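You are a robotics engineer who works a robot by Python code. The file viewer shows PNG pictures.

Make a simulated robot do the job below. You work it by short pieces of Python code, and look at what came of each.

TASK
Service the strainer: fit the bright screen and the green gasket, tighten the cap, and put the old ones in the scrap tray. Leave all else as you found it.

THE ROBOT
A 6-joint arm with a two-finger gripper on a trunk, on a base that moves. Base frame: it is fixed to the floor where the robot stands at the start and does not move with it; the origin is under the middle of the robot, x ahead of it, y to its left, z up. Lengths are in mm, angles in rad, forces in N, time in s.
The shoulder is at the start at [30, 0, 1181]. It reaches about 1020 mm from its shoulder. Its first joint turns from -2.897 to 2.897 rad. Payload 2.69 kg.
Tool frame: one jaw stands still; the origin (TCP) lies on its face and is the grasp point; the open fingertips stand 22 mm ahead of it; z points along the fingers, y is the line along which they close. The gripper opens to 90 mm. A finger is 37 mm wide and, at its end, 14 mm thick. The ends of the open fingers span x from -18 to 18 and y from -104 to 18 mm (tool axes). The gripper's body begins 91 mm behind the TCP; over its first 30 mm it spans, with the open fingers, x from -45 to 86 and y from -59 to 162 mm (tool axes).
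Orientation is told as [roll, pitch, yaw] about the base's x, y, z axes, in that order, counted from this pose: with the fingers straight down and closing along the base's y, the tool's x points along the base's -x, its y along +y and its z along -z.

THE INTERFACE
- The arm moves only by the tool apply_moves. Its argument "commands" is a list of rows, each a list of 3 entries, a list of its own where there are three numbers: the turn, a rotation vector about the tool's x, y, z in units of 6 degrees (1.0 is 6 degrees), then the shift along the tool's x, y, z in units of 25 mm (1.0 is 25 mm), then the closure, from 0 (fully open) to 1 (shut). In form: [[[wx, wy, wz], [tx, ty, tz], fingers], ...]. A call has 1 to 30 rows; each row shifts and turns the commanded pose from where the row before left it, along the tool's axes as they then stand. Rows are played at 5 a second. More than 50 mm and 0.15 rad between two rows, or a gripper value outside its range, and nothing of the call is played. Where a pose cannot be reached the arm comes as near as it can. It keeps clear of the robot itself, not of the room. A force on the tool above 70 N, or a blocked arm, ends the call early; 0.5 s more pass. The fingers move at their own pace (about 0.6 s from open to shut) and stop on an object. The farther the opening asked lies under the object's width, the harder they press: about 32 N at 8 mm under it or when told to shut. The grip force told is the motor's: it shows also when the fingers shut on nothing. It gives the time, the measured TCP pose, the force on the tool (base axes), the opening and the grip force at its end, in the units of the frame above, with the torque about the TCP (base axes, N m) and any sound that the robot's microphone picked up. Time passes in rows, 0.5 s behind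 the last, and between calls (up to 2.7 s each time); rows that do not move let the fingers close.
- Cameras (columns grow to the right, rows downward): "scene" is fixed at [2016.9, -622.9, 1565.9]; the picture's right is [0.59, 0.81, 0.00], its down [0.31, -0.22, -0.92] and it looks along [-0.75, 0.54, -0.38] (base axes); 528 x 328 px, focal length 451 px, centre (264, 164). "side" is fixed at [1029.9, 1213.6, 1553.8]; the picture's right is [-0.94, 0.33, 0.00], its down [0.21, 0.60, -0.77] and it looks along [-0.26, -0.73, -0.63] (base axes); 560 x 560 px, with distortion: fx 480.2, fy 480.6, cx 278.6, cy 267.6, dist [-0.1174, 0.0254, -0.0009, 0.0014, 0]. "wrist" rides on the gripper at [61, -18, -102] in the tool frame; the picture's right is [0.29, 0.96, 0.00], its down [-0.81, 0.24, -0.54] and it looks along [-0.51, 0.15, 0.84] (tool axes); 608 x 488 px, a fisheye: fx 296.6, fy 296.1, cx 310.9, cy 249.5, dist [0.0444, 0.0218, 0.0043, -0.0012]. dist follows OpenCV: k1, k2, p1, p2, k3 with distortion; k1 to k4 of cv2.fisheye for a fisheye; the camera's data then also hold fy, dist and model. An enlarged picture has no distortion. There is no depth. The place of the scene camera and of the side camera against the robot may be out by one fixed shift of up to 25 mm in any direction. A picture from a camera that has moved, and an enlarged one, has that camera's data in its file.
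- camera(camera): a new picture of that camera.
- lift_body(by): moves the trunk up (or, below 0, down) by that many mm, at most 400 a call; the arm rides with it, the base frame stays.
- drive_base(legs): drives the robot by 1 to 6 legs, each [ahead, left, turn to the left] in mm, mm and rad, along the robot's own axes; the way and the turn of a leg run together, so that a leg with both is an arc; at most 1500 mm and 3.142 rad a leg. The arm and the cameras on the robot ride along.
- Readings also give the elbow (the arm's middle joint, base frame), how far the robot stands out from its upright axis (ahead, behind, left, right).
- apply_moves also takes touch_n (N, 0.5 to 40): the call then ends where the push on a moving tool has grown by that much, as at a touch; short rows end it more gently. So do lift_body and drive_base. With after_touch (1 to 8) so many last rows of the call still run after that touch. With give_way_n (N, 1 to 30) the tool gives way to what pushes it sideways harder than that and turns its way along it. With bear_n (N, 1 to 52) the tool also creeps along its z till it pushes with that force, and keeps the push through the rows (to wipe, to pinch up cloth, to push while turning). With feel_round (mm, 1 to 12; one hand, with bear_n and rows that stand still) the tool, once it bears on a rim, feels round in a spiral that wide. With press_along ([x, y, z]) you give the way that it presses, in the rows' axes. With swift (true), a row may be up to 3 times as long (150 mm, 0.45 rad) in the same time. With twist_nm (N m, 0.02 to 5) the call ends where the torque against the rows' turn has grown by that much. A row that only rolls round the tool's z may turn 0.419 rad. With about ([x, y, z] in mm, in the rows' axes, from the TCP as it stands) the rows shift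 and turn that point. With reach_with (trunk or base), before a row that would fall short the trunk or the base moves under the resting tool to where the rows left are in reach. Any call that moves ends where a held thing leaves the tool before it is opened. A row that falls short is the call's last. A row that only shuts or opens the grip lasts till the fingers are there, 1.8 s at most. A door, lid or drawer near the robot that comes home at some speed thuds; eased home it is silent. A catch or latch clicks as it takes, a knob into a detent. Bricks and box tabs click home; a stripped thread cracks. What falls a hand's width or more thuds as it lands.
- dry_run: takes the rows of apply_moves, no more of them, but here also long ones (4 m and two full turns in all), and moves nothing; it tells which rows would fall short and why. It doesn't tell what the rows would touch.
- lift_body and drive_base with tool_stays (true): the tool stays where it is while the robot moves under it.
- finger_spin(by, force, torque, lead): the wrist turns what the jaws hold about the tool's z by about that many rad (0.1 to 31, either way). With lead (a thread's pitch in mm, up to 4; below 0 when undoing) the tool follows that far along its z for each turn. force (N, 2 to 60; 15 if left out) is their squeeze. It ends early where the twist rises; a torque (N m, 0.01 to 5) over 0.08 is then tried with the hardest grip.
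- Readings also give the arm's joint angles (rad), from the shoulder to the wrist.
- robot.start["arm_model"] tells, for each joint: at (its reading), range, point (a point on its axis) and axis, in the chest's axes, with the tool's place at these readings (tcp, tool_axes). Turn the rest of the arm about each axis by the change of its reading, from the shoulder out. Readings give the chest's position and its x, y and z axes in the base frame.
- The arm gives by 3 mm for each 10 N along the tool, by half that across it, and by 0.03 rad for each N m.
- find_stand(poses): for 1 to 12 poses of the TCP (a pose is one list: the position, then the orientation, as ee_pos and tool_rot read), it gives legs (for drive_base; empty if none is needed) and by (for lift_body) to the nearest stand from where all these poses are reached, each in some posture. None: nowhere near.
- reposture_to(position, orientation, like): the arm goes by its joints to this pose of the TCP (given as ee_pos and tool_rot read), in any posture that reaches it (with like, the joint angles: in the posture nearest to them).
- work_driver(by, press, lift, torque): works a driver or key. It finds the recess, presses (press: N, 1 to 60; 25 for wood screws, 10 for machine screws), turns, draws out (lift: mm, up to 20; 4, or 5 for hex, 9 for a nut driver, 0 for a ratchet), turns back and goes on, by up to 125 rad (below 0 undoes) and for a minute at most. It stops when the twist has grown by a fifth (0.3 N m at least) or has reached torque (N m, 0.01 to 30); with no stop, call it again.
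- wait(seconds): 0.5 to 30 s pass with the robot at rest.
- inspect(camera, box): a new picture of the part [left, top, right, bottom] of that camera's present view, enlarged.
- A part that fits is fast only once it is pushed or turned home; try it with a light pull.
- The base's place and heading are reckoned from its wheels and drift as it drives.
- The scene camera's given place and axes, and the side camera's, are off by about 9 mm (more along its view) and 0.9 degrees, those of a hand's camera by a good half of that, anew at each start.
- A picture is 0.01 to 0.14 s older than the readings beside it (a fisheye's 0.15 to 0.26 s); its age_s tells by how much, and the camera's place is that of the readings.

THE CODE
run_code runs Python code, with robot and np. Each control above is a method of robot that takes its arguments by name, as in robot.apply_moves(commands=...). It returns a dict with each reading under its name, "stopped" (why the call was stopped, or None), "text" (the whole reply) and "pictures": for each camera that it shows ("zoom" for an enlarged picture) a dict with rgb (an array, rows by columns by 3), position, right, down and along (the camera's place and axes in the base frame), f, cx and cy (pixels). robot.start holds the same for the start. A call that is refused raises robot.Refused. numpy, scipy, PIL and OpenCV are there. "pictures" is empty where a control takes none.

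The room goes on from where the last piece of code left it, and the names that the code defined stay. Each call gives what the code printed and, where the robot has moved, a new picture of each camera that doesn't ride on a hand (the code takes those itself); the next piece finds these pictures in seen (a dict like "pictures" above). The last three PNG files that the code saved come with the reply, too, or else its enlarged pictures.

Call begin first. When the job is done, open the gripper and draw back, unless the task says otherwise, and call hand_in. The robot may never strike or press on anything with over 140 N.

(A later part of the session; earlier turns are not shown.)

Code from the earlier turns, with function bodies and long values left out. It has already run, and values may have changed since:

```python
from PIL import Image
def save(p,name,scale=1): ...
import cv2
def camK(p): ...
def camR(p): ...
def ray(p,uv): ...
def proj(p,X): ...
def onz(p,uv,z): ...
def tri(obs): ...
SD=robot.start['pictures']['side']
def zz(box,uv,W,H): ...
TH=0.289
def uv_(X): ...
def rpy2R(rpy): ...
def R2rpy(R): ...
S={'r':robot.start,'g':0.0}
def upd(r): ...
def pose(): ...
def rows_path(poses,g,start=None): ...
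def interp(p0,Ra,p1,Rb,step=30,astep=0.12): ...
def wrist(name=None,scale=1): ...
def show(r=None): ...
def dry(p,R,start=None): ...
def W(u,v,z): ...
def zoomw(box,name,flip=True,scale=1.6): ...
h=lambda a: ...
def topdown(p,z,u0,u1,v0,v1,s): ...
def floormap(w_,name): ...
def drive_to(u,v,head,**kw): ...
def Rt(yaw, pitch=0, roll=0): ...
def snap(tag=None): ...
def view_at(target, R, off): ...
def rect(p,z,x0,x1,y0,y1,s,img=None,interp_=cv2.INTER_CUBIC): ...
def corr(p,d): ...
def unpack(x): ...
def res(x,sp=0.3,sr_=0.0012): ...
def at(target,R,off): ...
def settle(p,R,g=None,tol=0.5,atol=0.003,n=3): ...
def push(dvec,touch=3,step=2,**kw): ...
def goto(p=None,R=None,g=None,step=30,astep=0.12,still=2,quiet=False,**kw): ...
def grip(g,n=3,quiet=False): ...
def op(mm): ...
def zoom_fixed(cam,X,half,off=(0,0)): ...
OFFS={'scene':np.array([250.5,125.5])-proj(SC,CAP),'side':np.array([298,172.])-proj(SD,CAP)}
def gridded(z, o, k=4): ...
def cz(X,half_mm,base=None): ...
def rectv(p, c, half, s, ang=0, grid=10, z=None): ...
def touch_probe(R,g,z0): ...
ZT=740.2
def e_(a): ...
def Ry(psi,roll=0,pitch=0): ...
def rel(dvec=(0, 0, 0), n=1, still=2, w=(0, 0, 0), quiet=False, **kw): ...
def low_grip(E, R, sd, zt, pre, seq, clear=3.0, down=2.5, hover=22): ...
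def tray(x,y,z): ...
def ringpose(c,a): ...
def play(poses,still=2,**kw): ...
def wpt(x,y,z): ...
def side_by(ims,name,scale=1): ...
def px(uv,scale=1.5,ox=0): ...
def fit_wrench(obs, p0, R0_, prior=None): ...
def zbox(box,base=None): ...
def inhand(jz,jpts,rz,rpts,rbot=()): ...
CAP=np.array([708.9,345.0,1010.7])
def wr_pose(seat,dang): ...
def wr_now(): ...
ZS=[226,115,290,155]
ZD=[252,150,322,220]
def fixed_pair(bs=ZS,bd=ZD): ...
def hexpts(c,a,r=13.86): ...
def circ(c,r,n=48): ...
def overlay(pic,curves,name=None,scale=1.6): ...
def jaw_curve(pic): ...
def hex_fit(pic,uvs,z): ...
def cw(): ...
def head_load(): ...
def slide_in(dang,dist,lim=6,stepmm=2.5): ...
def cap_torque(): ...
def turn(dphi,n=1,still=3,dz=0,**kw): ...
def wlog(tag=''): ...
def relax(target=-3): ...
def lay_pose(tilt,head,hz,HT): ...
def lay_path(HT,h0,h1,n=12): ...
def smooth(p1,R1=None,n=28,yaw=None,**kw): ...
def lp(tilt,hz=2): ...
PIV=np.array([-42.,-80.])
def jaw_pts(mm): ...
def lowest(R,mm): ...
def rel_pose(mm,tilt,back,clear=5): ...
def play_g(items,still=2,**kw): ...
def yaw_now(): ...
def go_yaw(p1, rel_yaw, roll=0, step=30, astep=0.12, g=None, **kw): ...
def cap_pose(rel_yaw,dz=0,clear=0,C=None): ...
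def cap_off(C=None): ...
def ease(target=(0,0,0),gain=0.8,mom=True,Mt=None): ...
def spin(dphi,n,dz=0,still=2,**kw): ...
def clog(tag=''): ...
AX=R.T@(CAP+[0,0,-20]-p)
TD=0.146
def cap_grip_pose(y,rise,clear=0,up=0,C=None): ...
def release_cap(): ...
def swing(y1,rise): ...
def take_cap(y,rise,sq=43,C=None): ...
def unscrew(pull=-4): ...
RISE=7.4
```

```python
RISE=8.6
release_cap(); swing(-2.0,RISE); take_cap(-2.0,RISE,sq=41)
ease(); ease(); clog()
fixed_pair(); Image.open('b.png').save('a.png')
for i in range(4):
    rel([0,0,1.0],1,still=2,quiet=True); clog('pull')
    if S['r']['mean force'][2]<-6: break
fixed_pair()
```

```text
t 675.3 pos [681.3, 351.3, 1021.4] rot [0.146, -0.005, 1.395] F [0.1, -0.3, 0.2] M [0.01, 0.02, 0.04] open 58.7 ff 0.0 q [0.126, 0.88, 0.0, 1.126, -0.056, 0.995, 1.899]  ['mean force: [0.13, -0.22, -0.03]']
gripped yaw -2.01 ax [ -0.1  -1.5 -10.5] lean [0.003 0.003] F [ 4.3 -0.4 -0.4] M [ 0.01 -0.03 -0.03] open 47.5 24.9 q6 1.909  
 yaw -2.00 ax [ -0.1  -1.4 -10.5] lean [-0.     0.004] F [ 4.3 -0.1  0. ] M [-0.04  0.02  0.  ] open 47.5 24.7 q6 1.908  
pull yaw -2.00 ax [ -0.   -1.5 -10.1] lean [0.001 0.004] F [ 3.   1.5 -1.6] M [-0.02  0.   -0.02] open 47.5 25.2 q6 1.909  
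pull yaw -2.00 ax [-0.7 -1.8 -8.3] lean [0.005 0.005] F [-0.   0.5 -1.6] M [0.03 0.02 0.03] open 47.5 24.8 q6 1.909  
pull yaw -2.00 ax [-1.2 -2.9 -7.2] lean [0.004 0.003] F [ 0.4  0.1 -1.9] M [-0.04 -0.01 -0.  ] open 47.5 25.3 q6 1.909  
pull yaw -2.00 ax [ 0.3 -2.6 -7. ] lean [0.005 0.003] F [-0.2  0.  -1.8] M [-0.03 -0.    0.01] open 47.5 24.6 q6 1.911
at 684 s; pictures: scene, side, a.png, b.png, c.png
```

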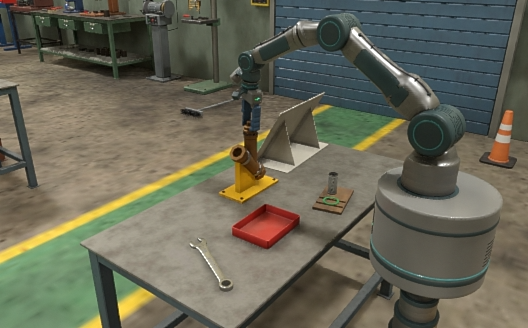

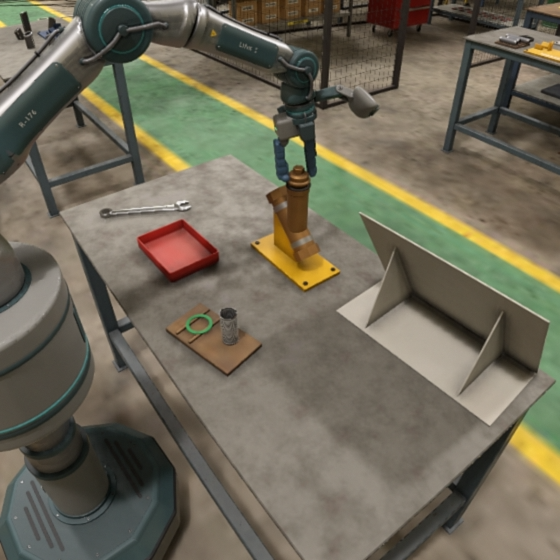

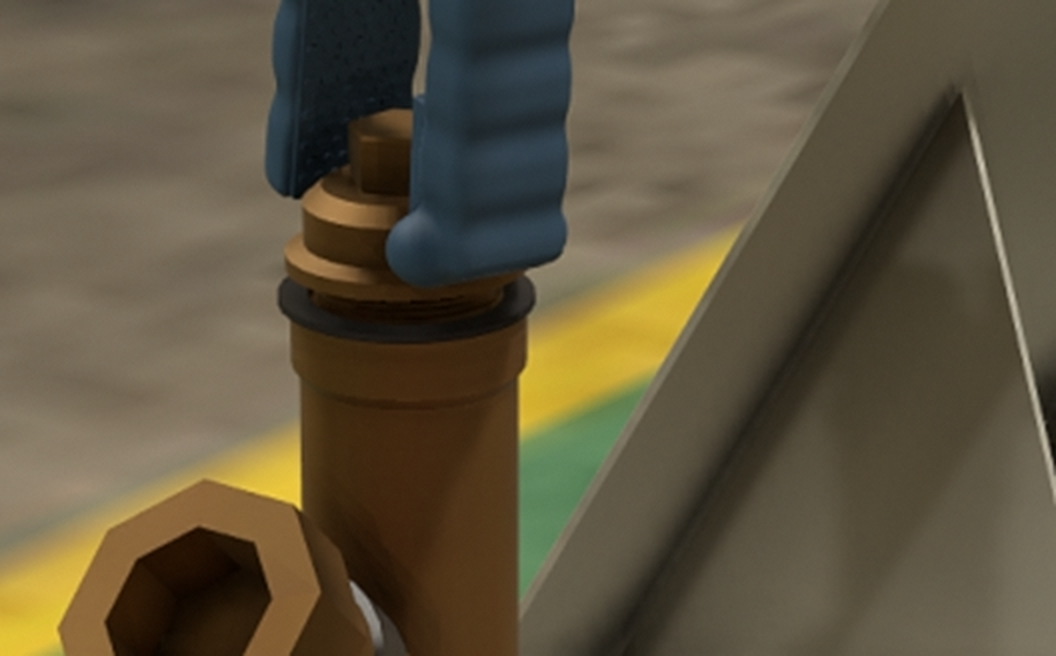

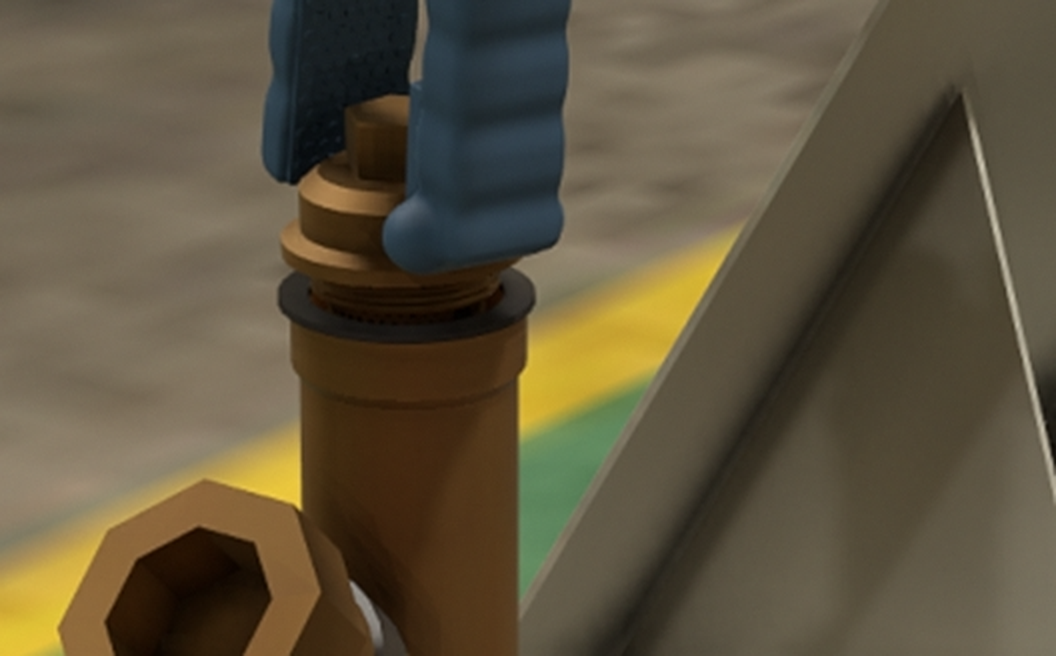

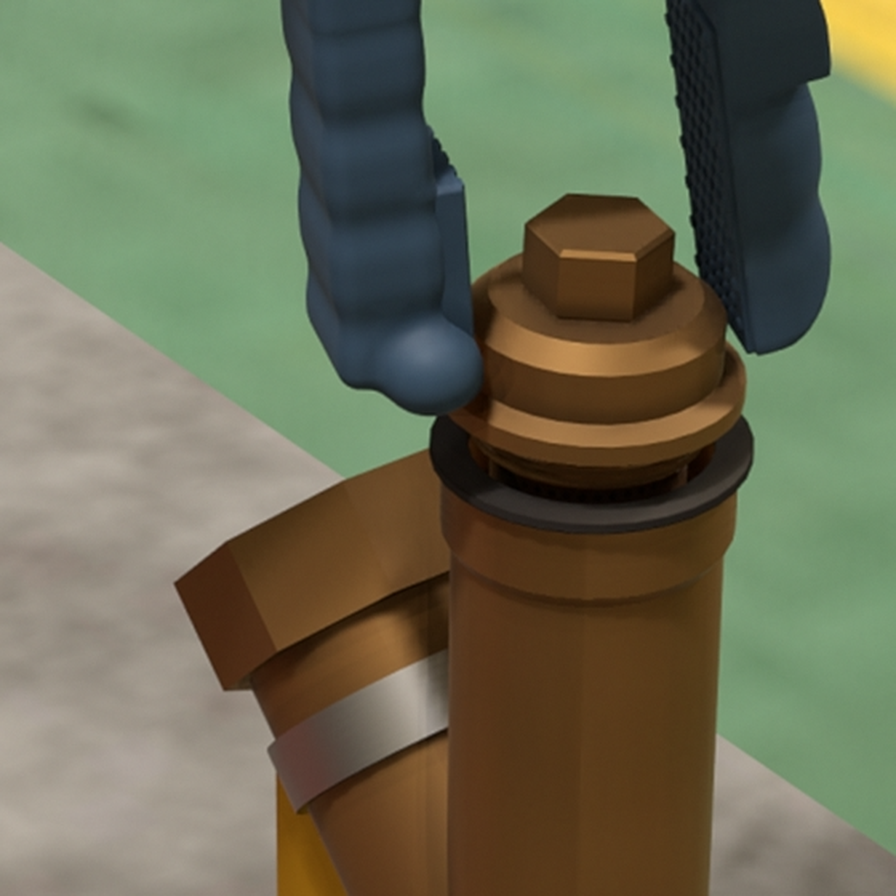

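```python
PCAP0=pose()
for i in range(4):
    rel([0,0,4],4,still=2,quiet=True); clog('up')
    if np.linalg.norm(S['r']['mean force'])>5: break
fixed_pair(); Image.open('b.png').save('a.png')
if np.linalg.norm(S['r']['mean force'])<5:
    rel([0,0,20],8,still=2,quiet=True); clog('up')
    fixed_pair()
```

```text
up yaw -2.00 ax [-0.1 -1.6 -2.9] lean [0.004 0.003] F [-0.1 -0.2 -1.5] M [ 0.02  0.02 -0.01] open 47.5 24.4 q6 1.909  
up yaw -2.00 ax [ 1.6 -2.1  1.1] lean [0.004 0.003] F [ 0.  -0.3 -2. ] M [-0.02 -0.01  0.01] open 47.5 24.5 q6 1.908  
up yaw -2.00 ax [ 0.8 -1.8  4.6] lean [0.004 0.003] F [-0.2  0.5 -1.8] M [-0.05 -0.02 -0.01] open 47.5 24.3 q6 1.908  
up yaw -2.00 ax [ 1.4 -1.   9.6] lean [0.005 0.003] F [-0.2 -0.5 -1.7] M [-0.01  0.    0.01] open 47.5 24.8 q6 1.908  
up yaw -2.00 ax [ 0.2 -3.3 30.3] lean [0.004 0.003] F [-0.1  0.2 -1.8] M [-0.   -0.   -0.03] open 47.5 25.2 q6 1.908
at 691 s; pictures: scene, side, a.png, b.png, c.png
```

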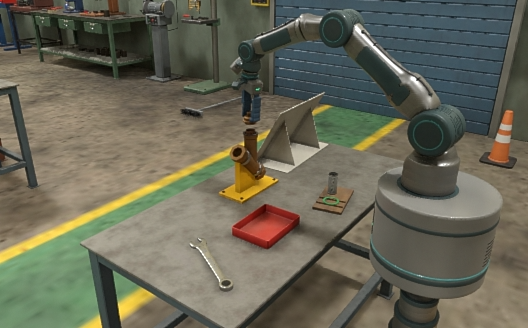

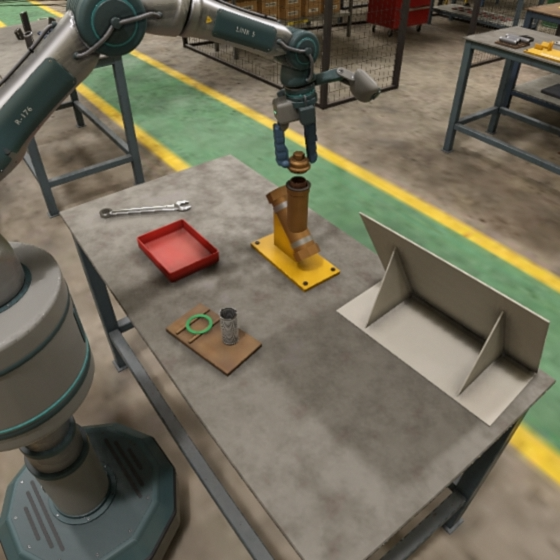

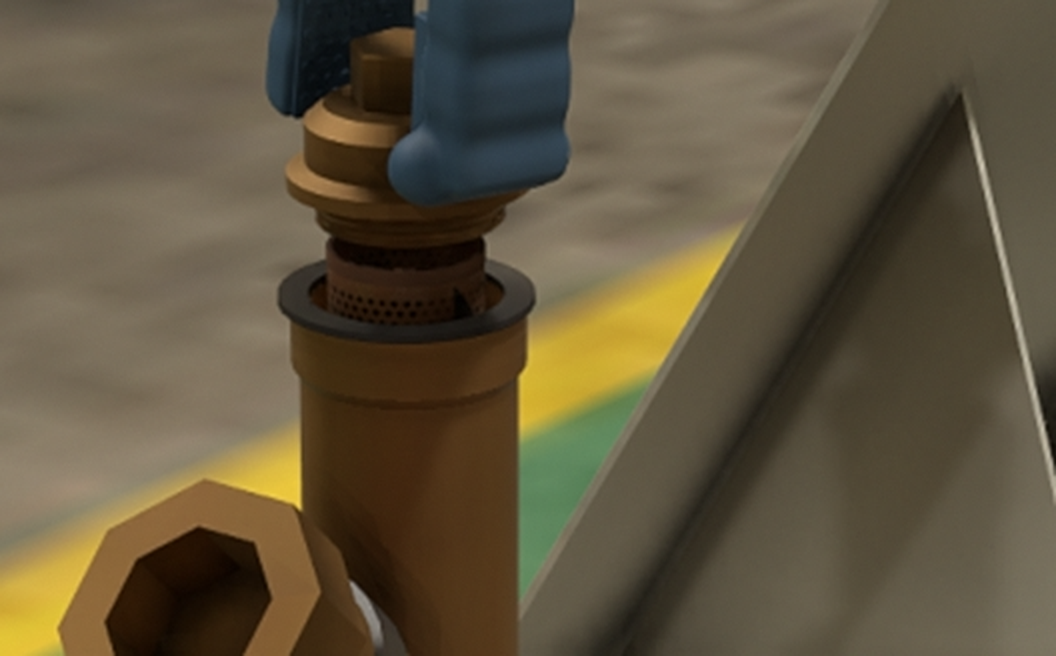

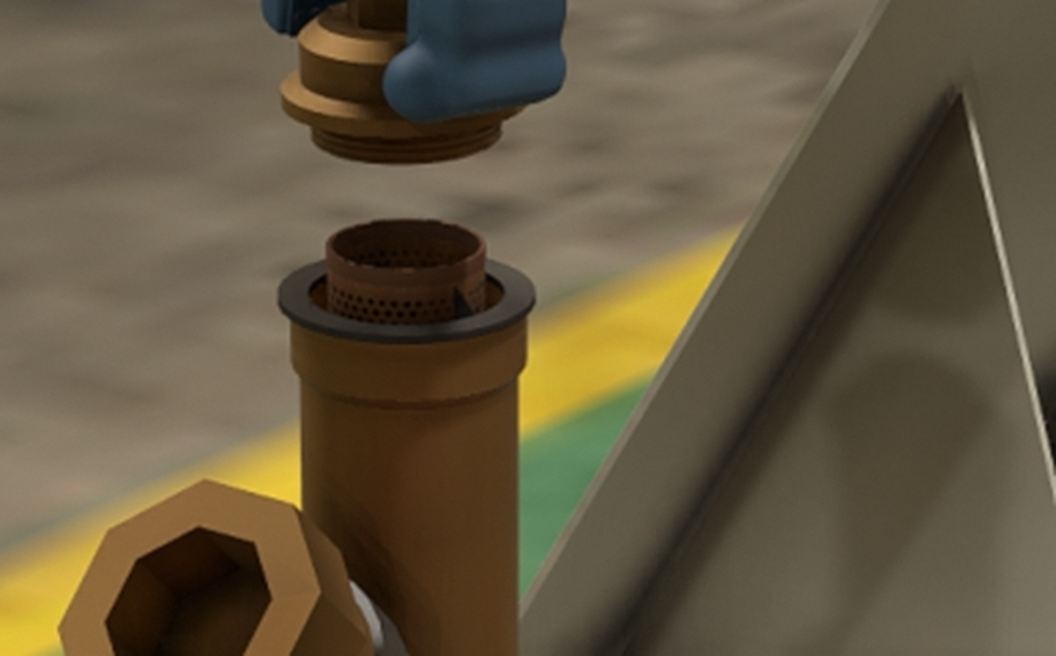

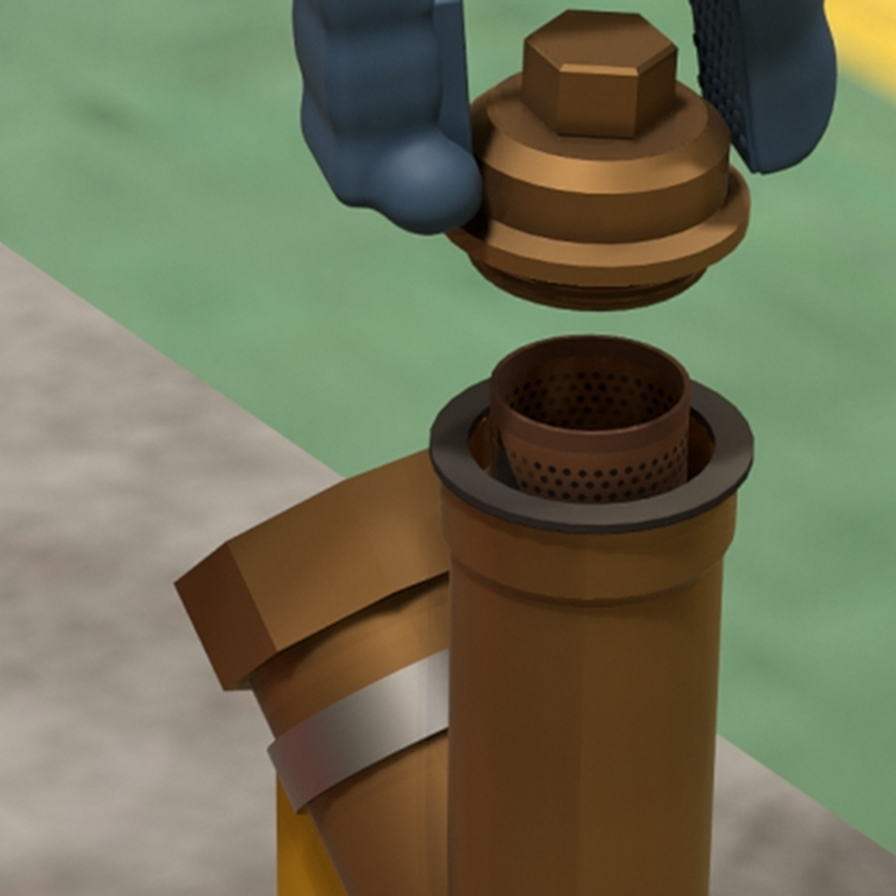

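```python
REF_B=robot.inspect(camera='scene',box=ZS)['pictures']['zoom']; REF_C=robot.inspect(camera='side',box=ZD)['pictures']['zoom']
for uv in [(166,329),(200,305),(261,343),(228,373),(338,311),(493,421),(551,382)]:
    print(uv, np.round(uv_(onz(SD,np.array(uv)-OFFS['side'],745)),0))
PARK=W(960,440,ZT+46.2)
print(PARK, uv_(CAP))
p,R=pose(); goto(p+[0,0,40],quiet=True)
p1,R1=cap_grip_pose(0,0,0,0,C=PARK+[0,0,290])
go_yaw(p1,0,-TD,step=20,astep=0.1); clog()
```

```text
(166, 329) [1148.  139.  745.]
(200, 305) [1051.  118.  745.]
(261, 343) [997. 295. 745.]
(228, 373) [1095.  321.  745.]
(338, 311) [803. 320. 745.]
(493, 421) [750. 714. 745.]
(551, 382) [581. 734. 745.]
[794.791 695.347 786.4  ] [ 778.  129. 1011.]
t 697.3 pos [799.3, 672.5, 1074.2] rot [0.147, 0.005, -2.891] F [-0.1, 0.9, -2.2] M [-0.05, 0.0, 0.04] open 47.5 ff 24.9 q [0.667, 0.766, 0.0, 1.194, 0.117, 1.274, -0.703]  ['mean force: [0.06, 0.24, -2.2]']
 yaw -0.00 ax [ 85.3 349.6  47.3] lean [-0.005 -0.   ] F [ 0.1  0.2 -2.2] M [-0.01  0.01  0.04] open 47.5 24.9 q6 -0.703
at 697 s; pictures: scene, side, 772_zoom.png, 773_zoom.png
```

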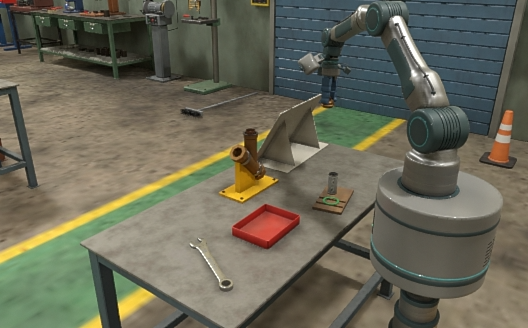

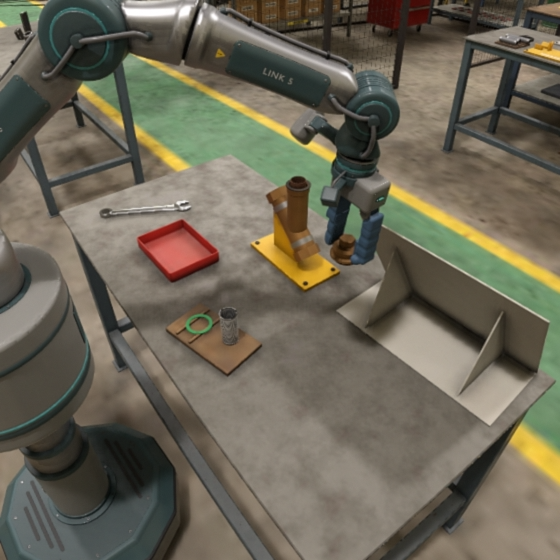

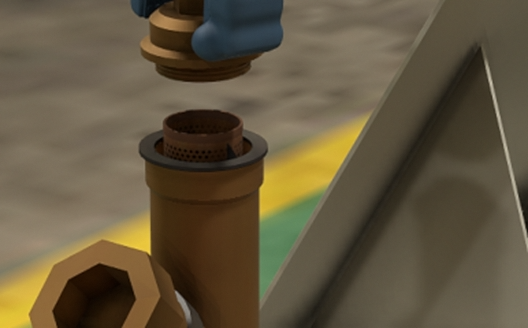

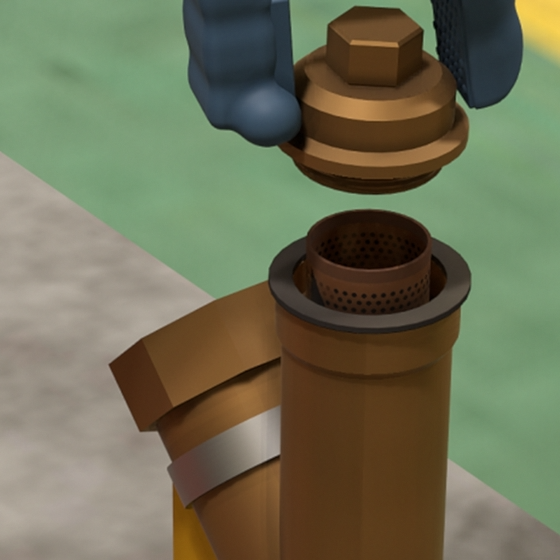

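```python
CAPINHAND=cw()
p1,R1=cap_grip_pose(0,0,0,14,C=PARK); goto(p1,R1,step=20); settle(p1,R1)
push([0,0,-20],touch=3.5,step=1); upd(robot.wait(seconds=0.5)); clog()
p,R=pose(); print('cap axis point',p+R@AX-PARK)
z=zoom_fixed('side',PARK-[0,0,20],30); save(z,'a.png',1.4)
```

```text
t 700.7 pos [796.7, 670.2, 796.2] rot [0.148, 0.001, -2.887] F [0.4, 1.0, -1.8] M [-0.02, -0.03, 0.01] open 47.5 ff 24.9 q [0.665, 1.159, 0.0, 1.227, 0.154, 0.85, -0.775]  ['mean force: [-0.27, 0.2, -2.32]']
t 706.6 pos [798.0, 672.6, 782.4] rot [0.146, -0.001, -2.894] F [0.3, 0.3, -0.5] M [-0.02, -0.02, -0.03] open 47.5 ff 25.1 q [0.668, 1.18, 0.0, 1.225, 0.157, 0.827, -0.775] STOP: stopped in row 19: the force on the tool changed by as much as was asked; the commanded pose now lies on the row's line, as far along as the tool got ["stopped in row 19: the force on the tool changed by as much as was asked; the commanded pose now lies on the row's line, as far along as the tool got"]
 yaw -0.01 ax [  84.   349.7 -244.3] lean [0.001 0.   ] F [ 0.3  0.1 -1.2] M [-0.01 -0.01  0.01] open 47.5 24.9 q6 -0.775  
cap axis point [ -1.891  -0.697 -20.047]
at 707 s; pictures: scene, side, a.png
```

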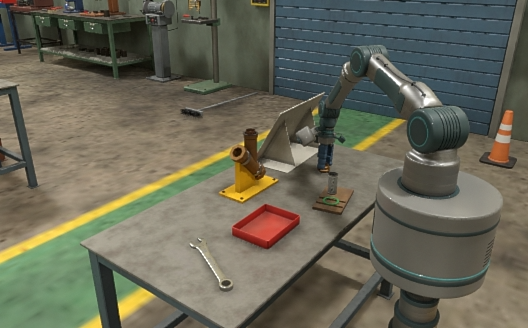

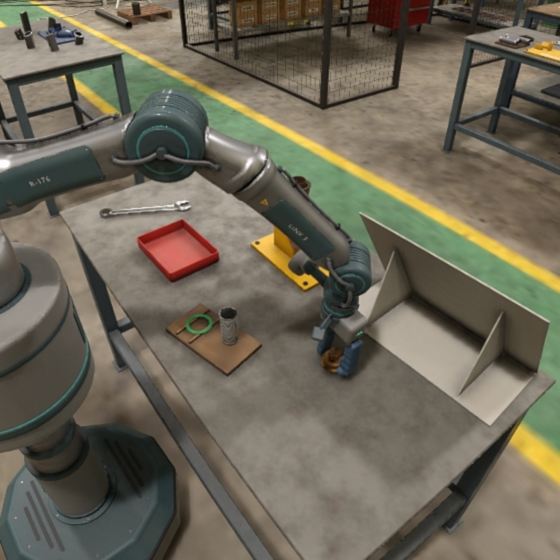

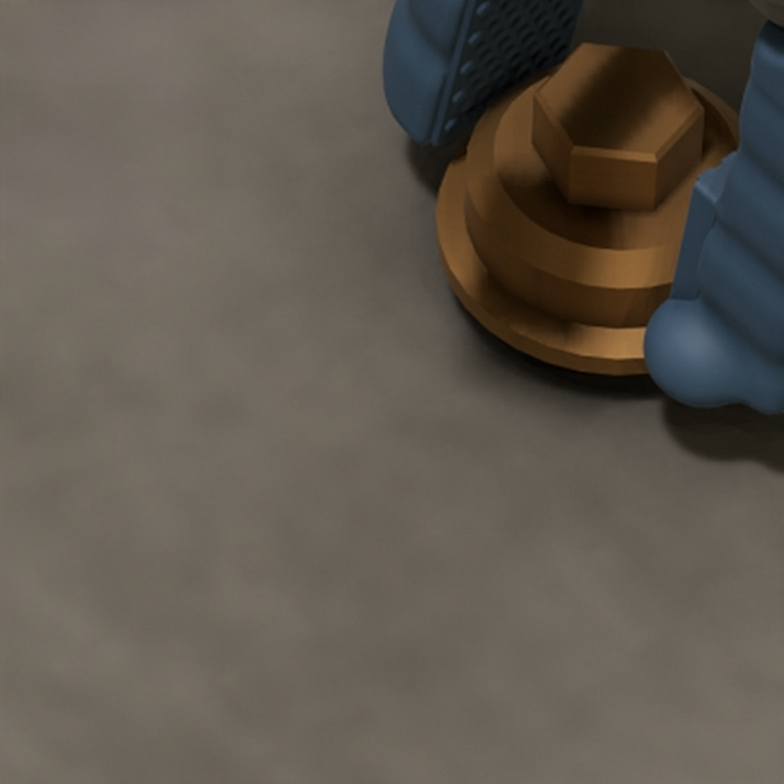

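```python
rel([0,0,-0.6],1,quiet=True); clog()
p,R=pose(); PARKED=p+R@AX+[0,0,20]; PARKED[2]=ZT+46.2; print(PARKED)
release_cap(); p,R=pose(); goto(p+[0,0,25],quiet=True)
PK1=cw()
goto(p+[0,0,140],quiet=True)
# look at the board
go_yaw(W(1070,230,930),0,0,g=op(70)); B1=cw(); save(B1,'a.png',1.6)
z=zoom_fixed('side',W(1080,220,770),60); save(z,'b.png',1.6)
overlay(PK1,[(circ(PARKED-[0,0,18.6],24.5),True,(0,255,0)),(circ(PARKED-[0,0,32],29),True,(0,255,0)),(circ(PARKED,12),True,(0,255,0))],'c.png')
```

```text
yaw -0.01 ax [  84.   349.7 -244.3] lean [0.001 0.   ] F [ 0.2  0.2 -1.6] M [-0.03 -0.02 -0.02] open 47.5 24.6 q6 -0.775  
[792.9  694.65 786.4 ]
t 715.4 pos [960.6, 529.3, 926.0] rot [0.0, -0.004, -2.883] F [-0.2, 0.3, 0.2] M [0.02, -0.04, -0.01] open 69.6 ff 0.0 q [0.466, 0.548, 0.0, 2.107, 0.005, 0.482, -0.473]  ['mean force: [0.76, -0.31, 0.11]']
at 715 s; pictures: scene, side, a.png, b.png, c.png
```

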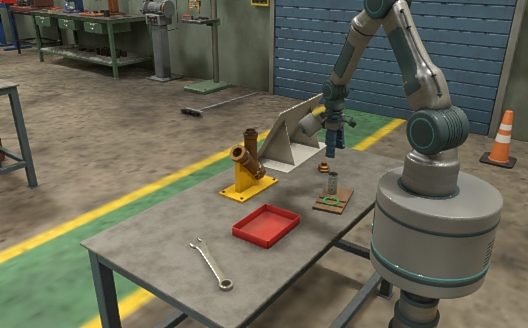

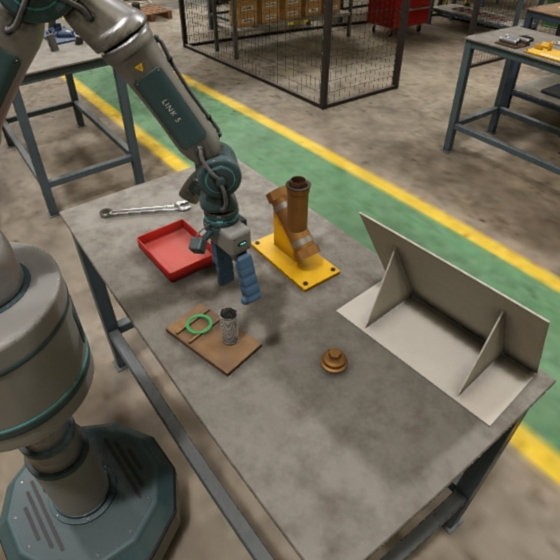

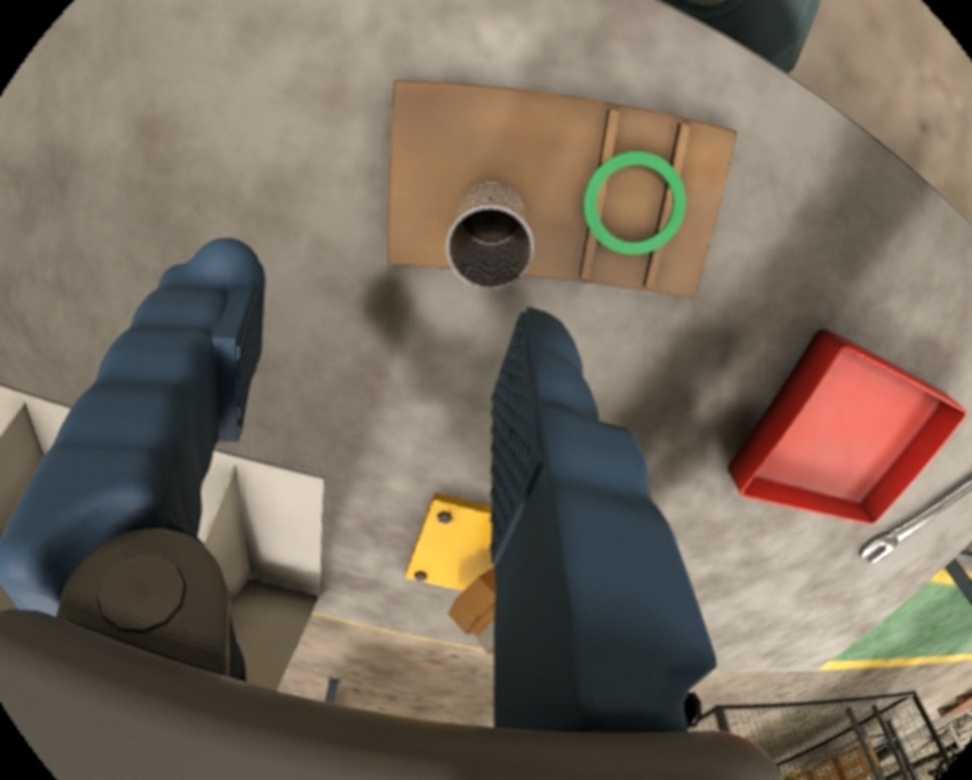

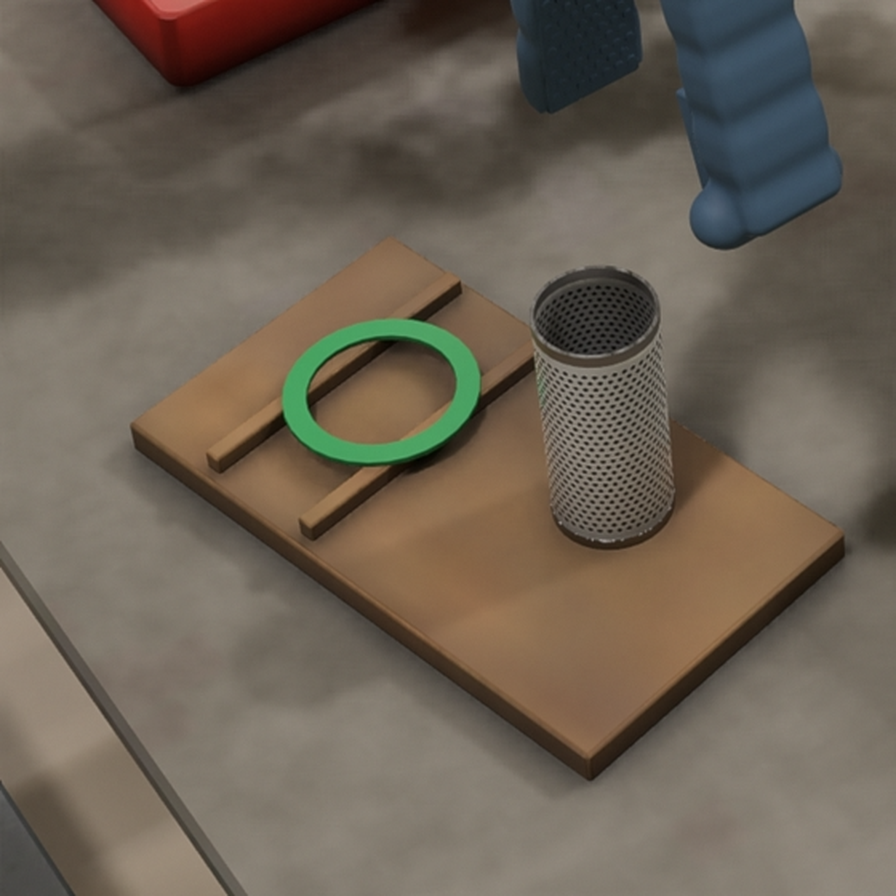

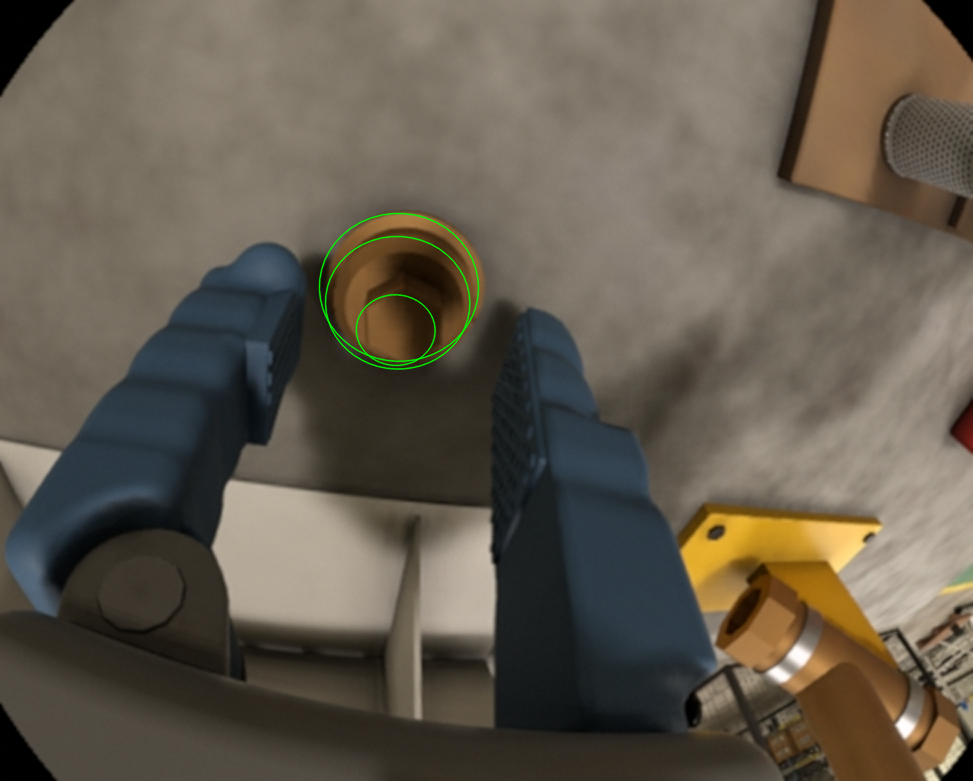

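```python
G0=onz(B1,np.array([635,203])/1.6,757); S0=onz(B1,np.array([490,246])/1.6,835); print(G0,S0,uv_(G0),uv_(S0))
VG=[];VS=[]
for (u,v,z,y) in [(1070,230,930,0),(1010,160,890,0),(1075,110,880,0.3),(1090,300,900,-1.0)]:
    go_yaw(W(u,v,z),y,0,g=op(80)); b=cw(); VG.append(cz(G0,48,b)); VS.append(cz(S0-[0,0,30],60,b))
side_by(VG[:2],'a.png'); side_by(VG[2:],'b.png'); Image.fromarray(np.vstack([np.hstack([VS[0]['rgb'],VS[1]['rgb']]),np.hstack([VS[2]['rgb'],VS[3]['rgb']])])).save('c.png')
```

```text
[1021.482  474.576  757.   ] [970.823 542.019 835.   ] [1114.  164.  757.] [1085.  243.  835.]
t 716.2 pos [958.3, 524.9, 931.3] rot [0.0, 0.004, -2.889] F [-0.3, -0.3, 0.4] M [0.04, 0.01, 0.01] open 79.5 ff 0.1 q [0.454, 0.543, 0.0, 2.1, -0.003, 0.497, -0.45]  ['mean force: [-0.17, -0.41, -0.21]']
t 717.6 pos [923.4, 441.2, 891.1] rot [-0.001, 0.004, -2.889] F [0.2, -1.1, 0.6] M [-0.04, 0.03, -0.02] open 79.5 ff 0.0 q [0.267, 0.663, 0.0, 2.018, -0.005, 0.461, -0.26]  ['mean force: [-0.63, -0.84, -0.19]']
t 718.9 pos [999.4, 411.6, 876.7] rot [0.001, -0.006, -2.593] F [0.2, -0.3, -0.4] M [0.01, -0.03, -0.02] open 79.5 ff 0.1 q [0.202, 0.604, 0.0, 2.253, 0.007, 0.276, -0.506]  ['mean force: [0.19, -0.44, -0.28]']
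t 721.6 pos [956.8, 597.4, 903.1] rot [0.004, -0.002, 2.394] F [-0.5, -0.2, 0.3] M [-0.03, -0.02, 0.01] open 79.5 ff 0.0 q [0.602, 0.628, 0.0, 2.04, 0.002, 0.468, 0.394]  ['mean force: [0.02, 0.62, -0.26]']
at 722 s; pictures: scene, side, a.png, b.png, c.png
```

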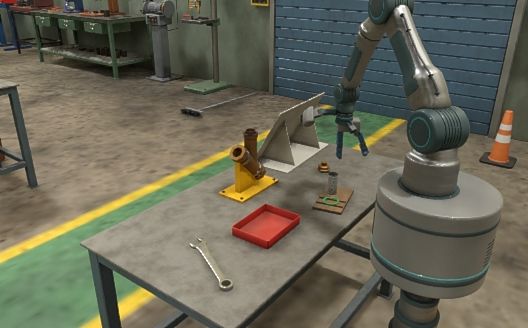

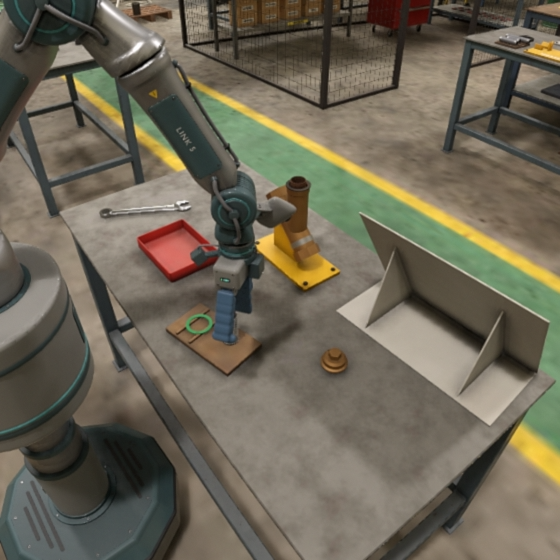

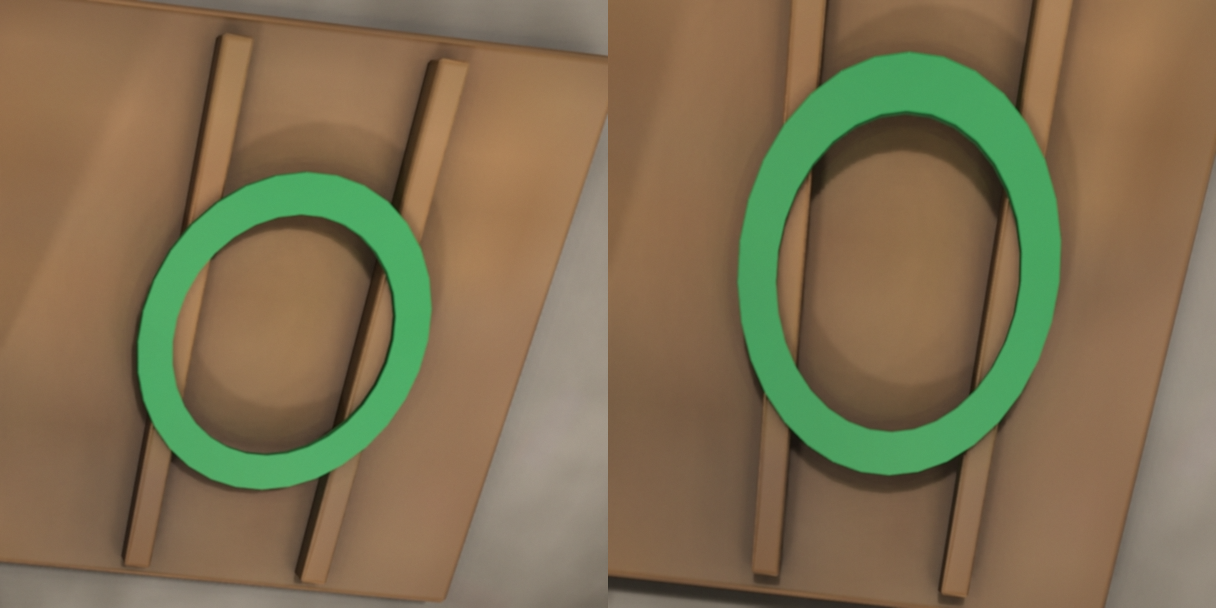

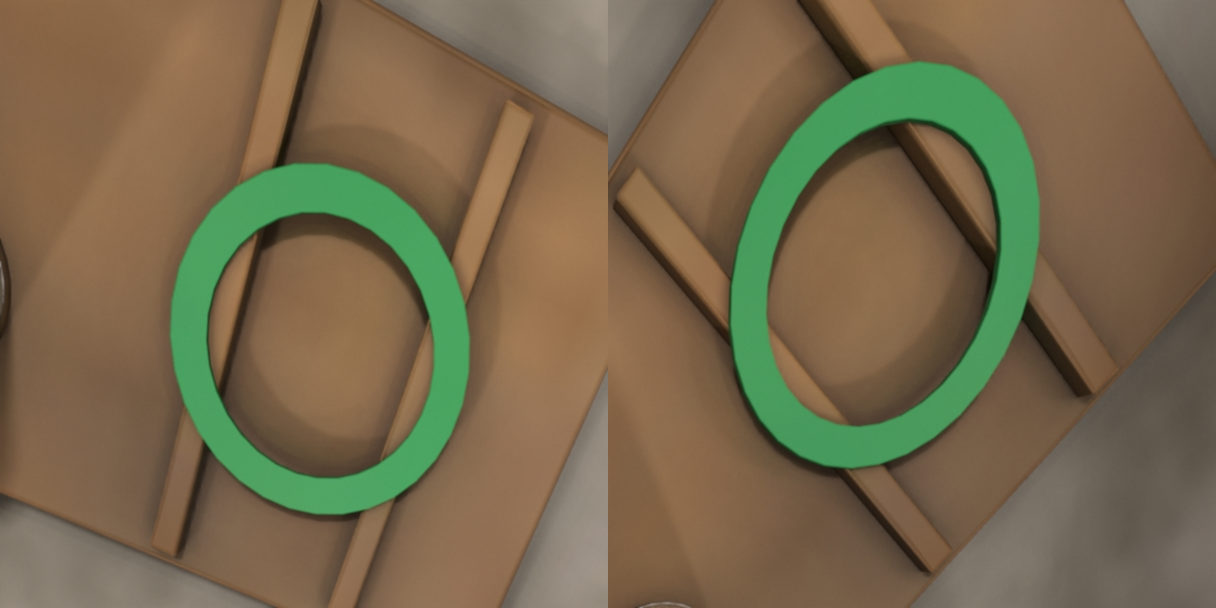

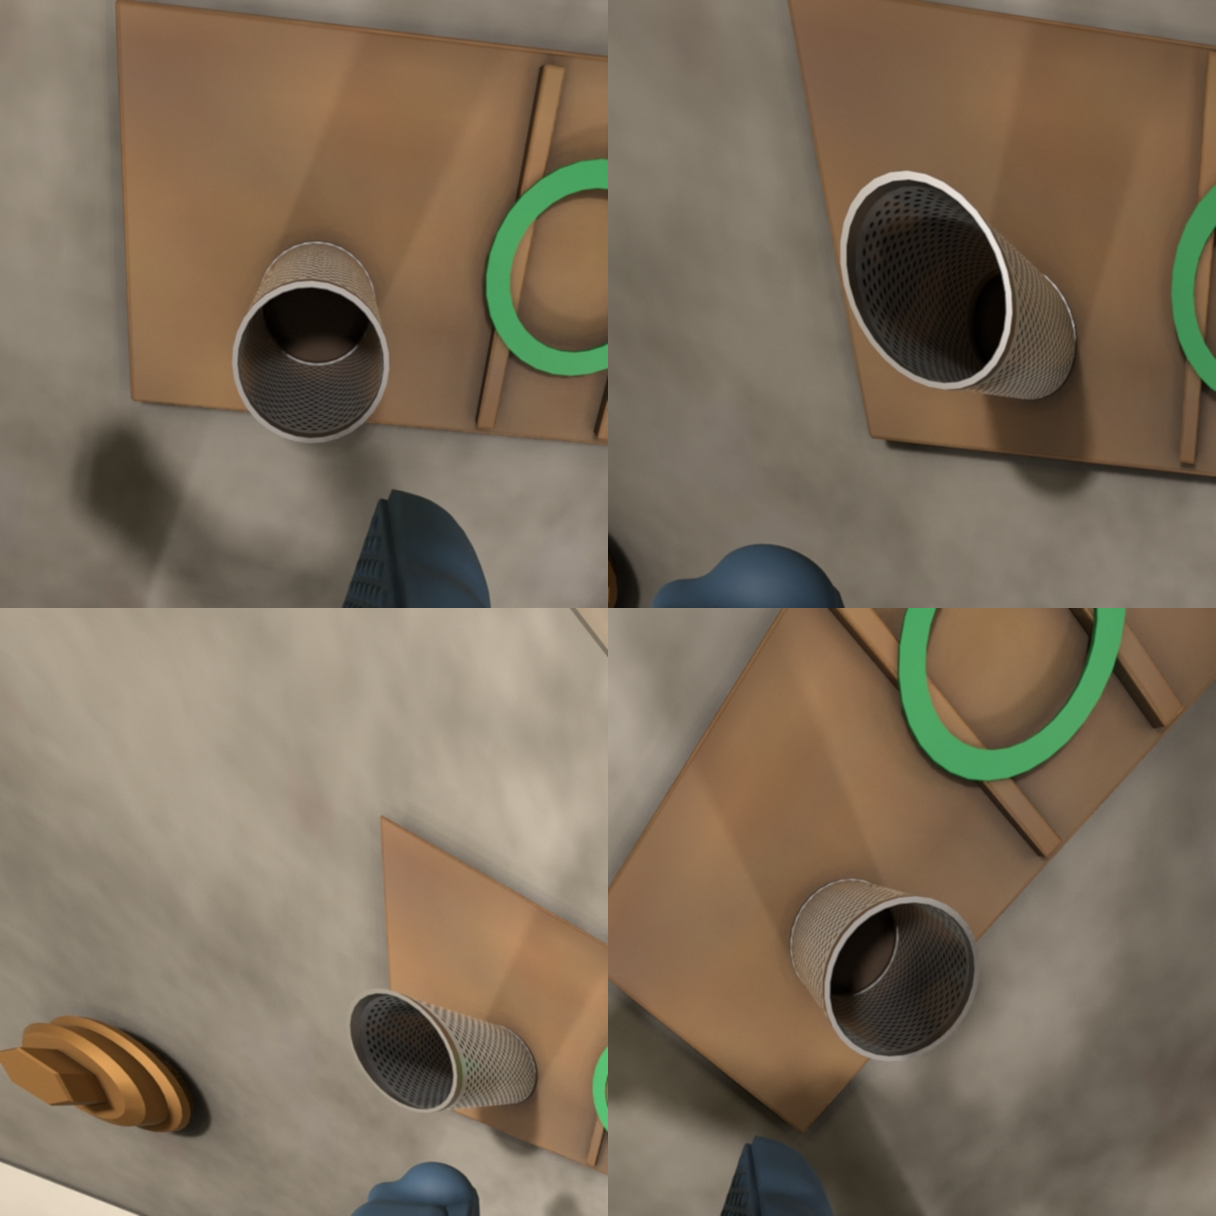

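```python
from scipy.optimize import least_squares
def green_edges(p):
    a=p['rgb'].astype(float); m=((a[...,1]-a[...,0])>25)&((a[...,1]-a[...,2])>15)
    cs,hi=cv2.findContours(m.astype(np.uint8),cv2.RETR_CCOMP,cv2.CHAIN_APPROX_NONE)
    cs=sorted(cs,key=lambda c:-cv2.contourArea(c)); return cs[0][::6,0].astype(float),cs[1][::6,0].astype(float)
E_=[green_edges(p) for p in VG]
def res(x):
    o=[]
    for p,(a,b) in zip(VG,E_):
        o+=list(np.linalg.norm(onz(p,a,x[2])[:,:2]-x[:2],axis=1)-x[3])+list(np.linalg.norm(onz(p,b,x[2])[:,:2]-x[:2],axis=1)-x[4])
    return o
s=least_squares(res,[*G0,30,23]); print(s.x,np.std(s.fun)); GG=s.x[:3].copy()
def cfit(P):
    A=np.c_[2*P[:,:2],np.ones(len(P))]; c=np.linalg.lstsq(A,(P[:,:2]**2).sum(1),rcond=None)[0]; return c[:2],np.sqrt(c[2]+c[:2]@c[:2])
for p,(a,b) in zip(VG,E_): print(cfit(onz(p,a,GG[2])),cfit(onz(p,b,GG[2])))
# screen top: hand picked outline points
pts=[[(233,361),(389,361),(312,282),(311,442)],[(841,252),(1013,305),(903,171),(945,389)],[(351,1022-608),(463,1075-608),(380,989-608),(430,1112-608)],[(824,985-608),(979,970-608),(912,896-608),(888,1061-608)]]
pts=[np.array(q,float)-[608*(i%2),0] for i,q in enumerate(pts)]
def res2(x): return np.concatenate([np.linalg.norm(onz(p,a,x[2])[:,:2]-x[:2],axis=1)-x[3] for p,a in zip(VS,pts)])
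s=least_squares(res2,[*S0,19]); print(s.x,s.fun.round(1)); SS=s.x[:3].copy()
# rails, board
for nm,obs in [('rail end 1',[(VG[0],(136,564)),(VG[1],(766-608,573)),(VG[2],(165,552)),(VG[3],(1105-608,383))]),('rail end 2',[(VG[0],(313,580)),(VG[1],(953-608,595)),(VG[3],(941-608,560))]),('rail far',[(VG[0],(452,61)),(VG[2],(520,107)),(VG[3],(627-608,186))]),('corner',[(VS[0],(132,400)),(VS[1],(871-608,436)),(VS[3],(806-608,1131-608))]),('corner2',[(VS[0],(117,1)),(VS[2],(381,817-608))])]:
    print(nm,tri(obs))
Image.fromarray(np.hstack([rectv(VG[0],GG,60,0.2,TH),rectv(VG[2],GG,60,0.2,TH)])).save('a.png')
```

```text
[1021.284  474.197  759.56    30.712   23.222] 0.40992779612038033
(array([1021.672,  473.481]), np.float64(30.75480175646203)) (array([1021.685,  473.592]), np.float64(23.229070386834966))
(array([1020.987,  474.332]), np.float64(30.63899429168608)) (array([1020.862,  474.355]), np.float64(23.198524901484596))
(array([1020.82 ,  474.142]), np.float64(30.78008332994171)) (array([1020.896,  474.125]), np.float64(23.324854707866297))
(array([1021.696,  474.529]), np.float64(30.69614636485624)) (array([1021.7  ,  474.668]), np.float64(23.15152444413763))
[970.02  540.592 832.632  19.   ] [-0.5  0.2 -0.5  0.1  0.7 -0.7  0.1 -0.1 -0.1  0.8 -0.2 -0.1  0.3 -0.1  0.1  0.1]
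rail end 1 (array([979.011, 472.246, 805.914]), [14.3, 10.3, 4.0, 16.5])
rail end 2 (array([978.472, 447.059, 760.646]), [14.0, 13.7, 27.5])
rail far (array([1075.862,  485.081,  725.632]), [18.2, 8.3, 26.0])
corner (array([911.339, 579.   , 753.075]), [0.1, 0.0, 0.1])
corner2 (array([1009.39 ,  625.867,  752.081]), [0.2, 0.2])
at 722 s; pictures: a.png
```

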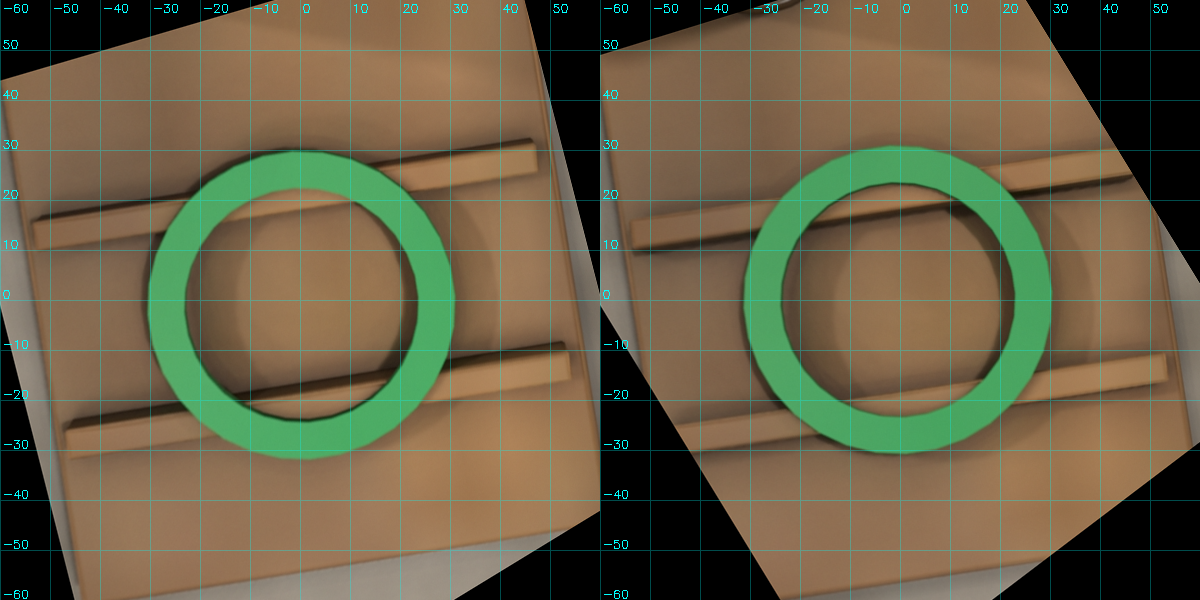

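```python
p,R=pose(); goto(p+[0,0,170],quiet=True)
RIM=np.array([CAP[0],CAP[1],973.4]); TG=0.105
print(jaw_pts(61),jaw_pts(38),PIV)
def over(C,y,tilt,half,zt,up=0,clear=0):
    # C: centre of a round thing at the height of the contact; half: its radius; zt: tool z of the contact on the fixed face
    R=Rt(y,0,-tilt); sd=Rt(y)[:,1]; return at(np.array(C)+(half+clear)*sd+[0,0,up],R,(0,0,zt)),R
VO=[]
for y in (-0.74,1.14,-2.0):
    p1,R1=over(RIM,y,TG,30.6,12,45,3); go_yaw(p1,y,-TG,g=op(72)); b=cw(); VO.append(cz(RIM+[0,0,6],42,b))
ims=[overlay(v,[(circ(RIM+[0,0,2],30.6),True,(0,255,0)),(circ(RIM+[0,0,2],23.3),True,(0,255,0)),(circ(RIM+[0,0,16],19),True,(0,255,255))],scale=1.3) for v in VO]
for i,n in enumerate('abc'): Image.fromarray(ims[i]).save(n+'.png')
```

```text
(array([-70.7 ,   2.13]), [array([-88.253,  -1.116]), array([-65.472, -86.41 ]), array([-77.454, -41.283])]) (array([-47.7  ,   6.813]), [array([-65.482,   8.378]), array([-66.331, -79.902]), array([-65.814, -33.214])]) [-42. -80.]
t 726.5 pos [696.2, 312.7, 1029.8] rot [0.103, 0.005, 2.649] F [-0.5, -0.9, 0.3] M [0.01, 0.01, 0.02] open 71.7 ff 0.1 q [0.113, 0.901, 0.0, 1.059, 0.094, 1.122, 0.593]  ['mean force: [-0.92, -0.52, 0.09]']
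t 730.3 pos [738.8, 338.6, 1029.6] rot [0.098, 0.0, -1.741] F [-0.2, -0.3, -0.6] M [0.0, 0.01, -0.02] open 71.7 ff 0.0 q [0.126, 0.869, 0.0, 1.115, 0.033, 1.248, -1.286]  ['mean force: [0.05, 0.23, 0.18]']
t 736.2 pos [676.0, 353.2, 1028.9] rot [0.099, 0.0, 1.392] F [0.8, -0.1, -1.0] M [0.05, 0.02, 0.02] open 71.7 ff 0.0 q [0.133, 0.915, 0.0, 1.028, -0.033, 1.1, 1.883]  ['mean force: [-0.17, 0.1, -0.34]']
at 736 s; pictures: scene, side, a.png, b.png, c.png
```

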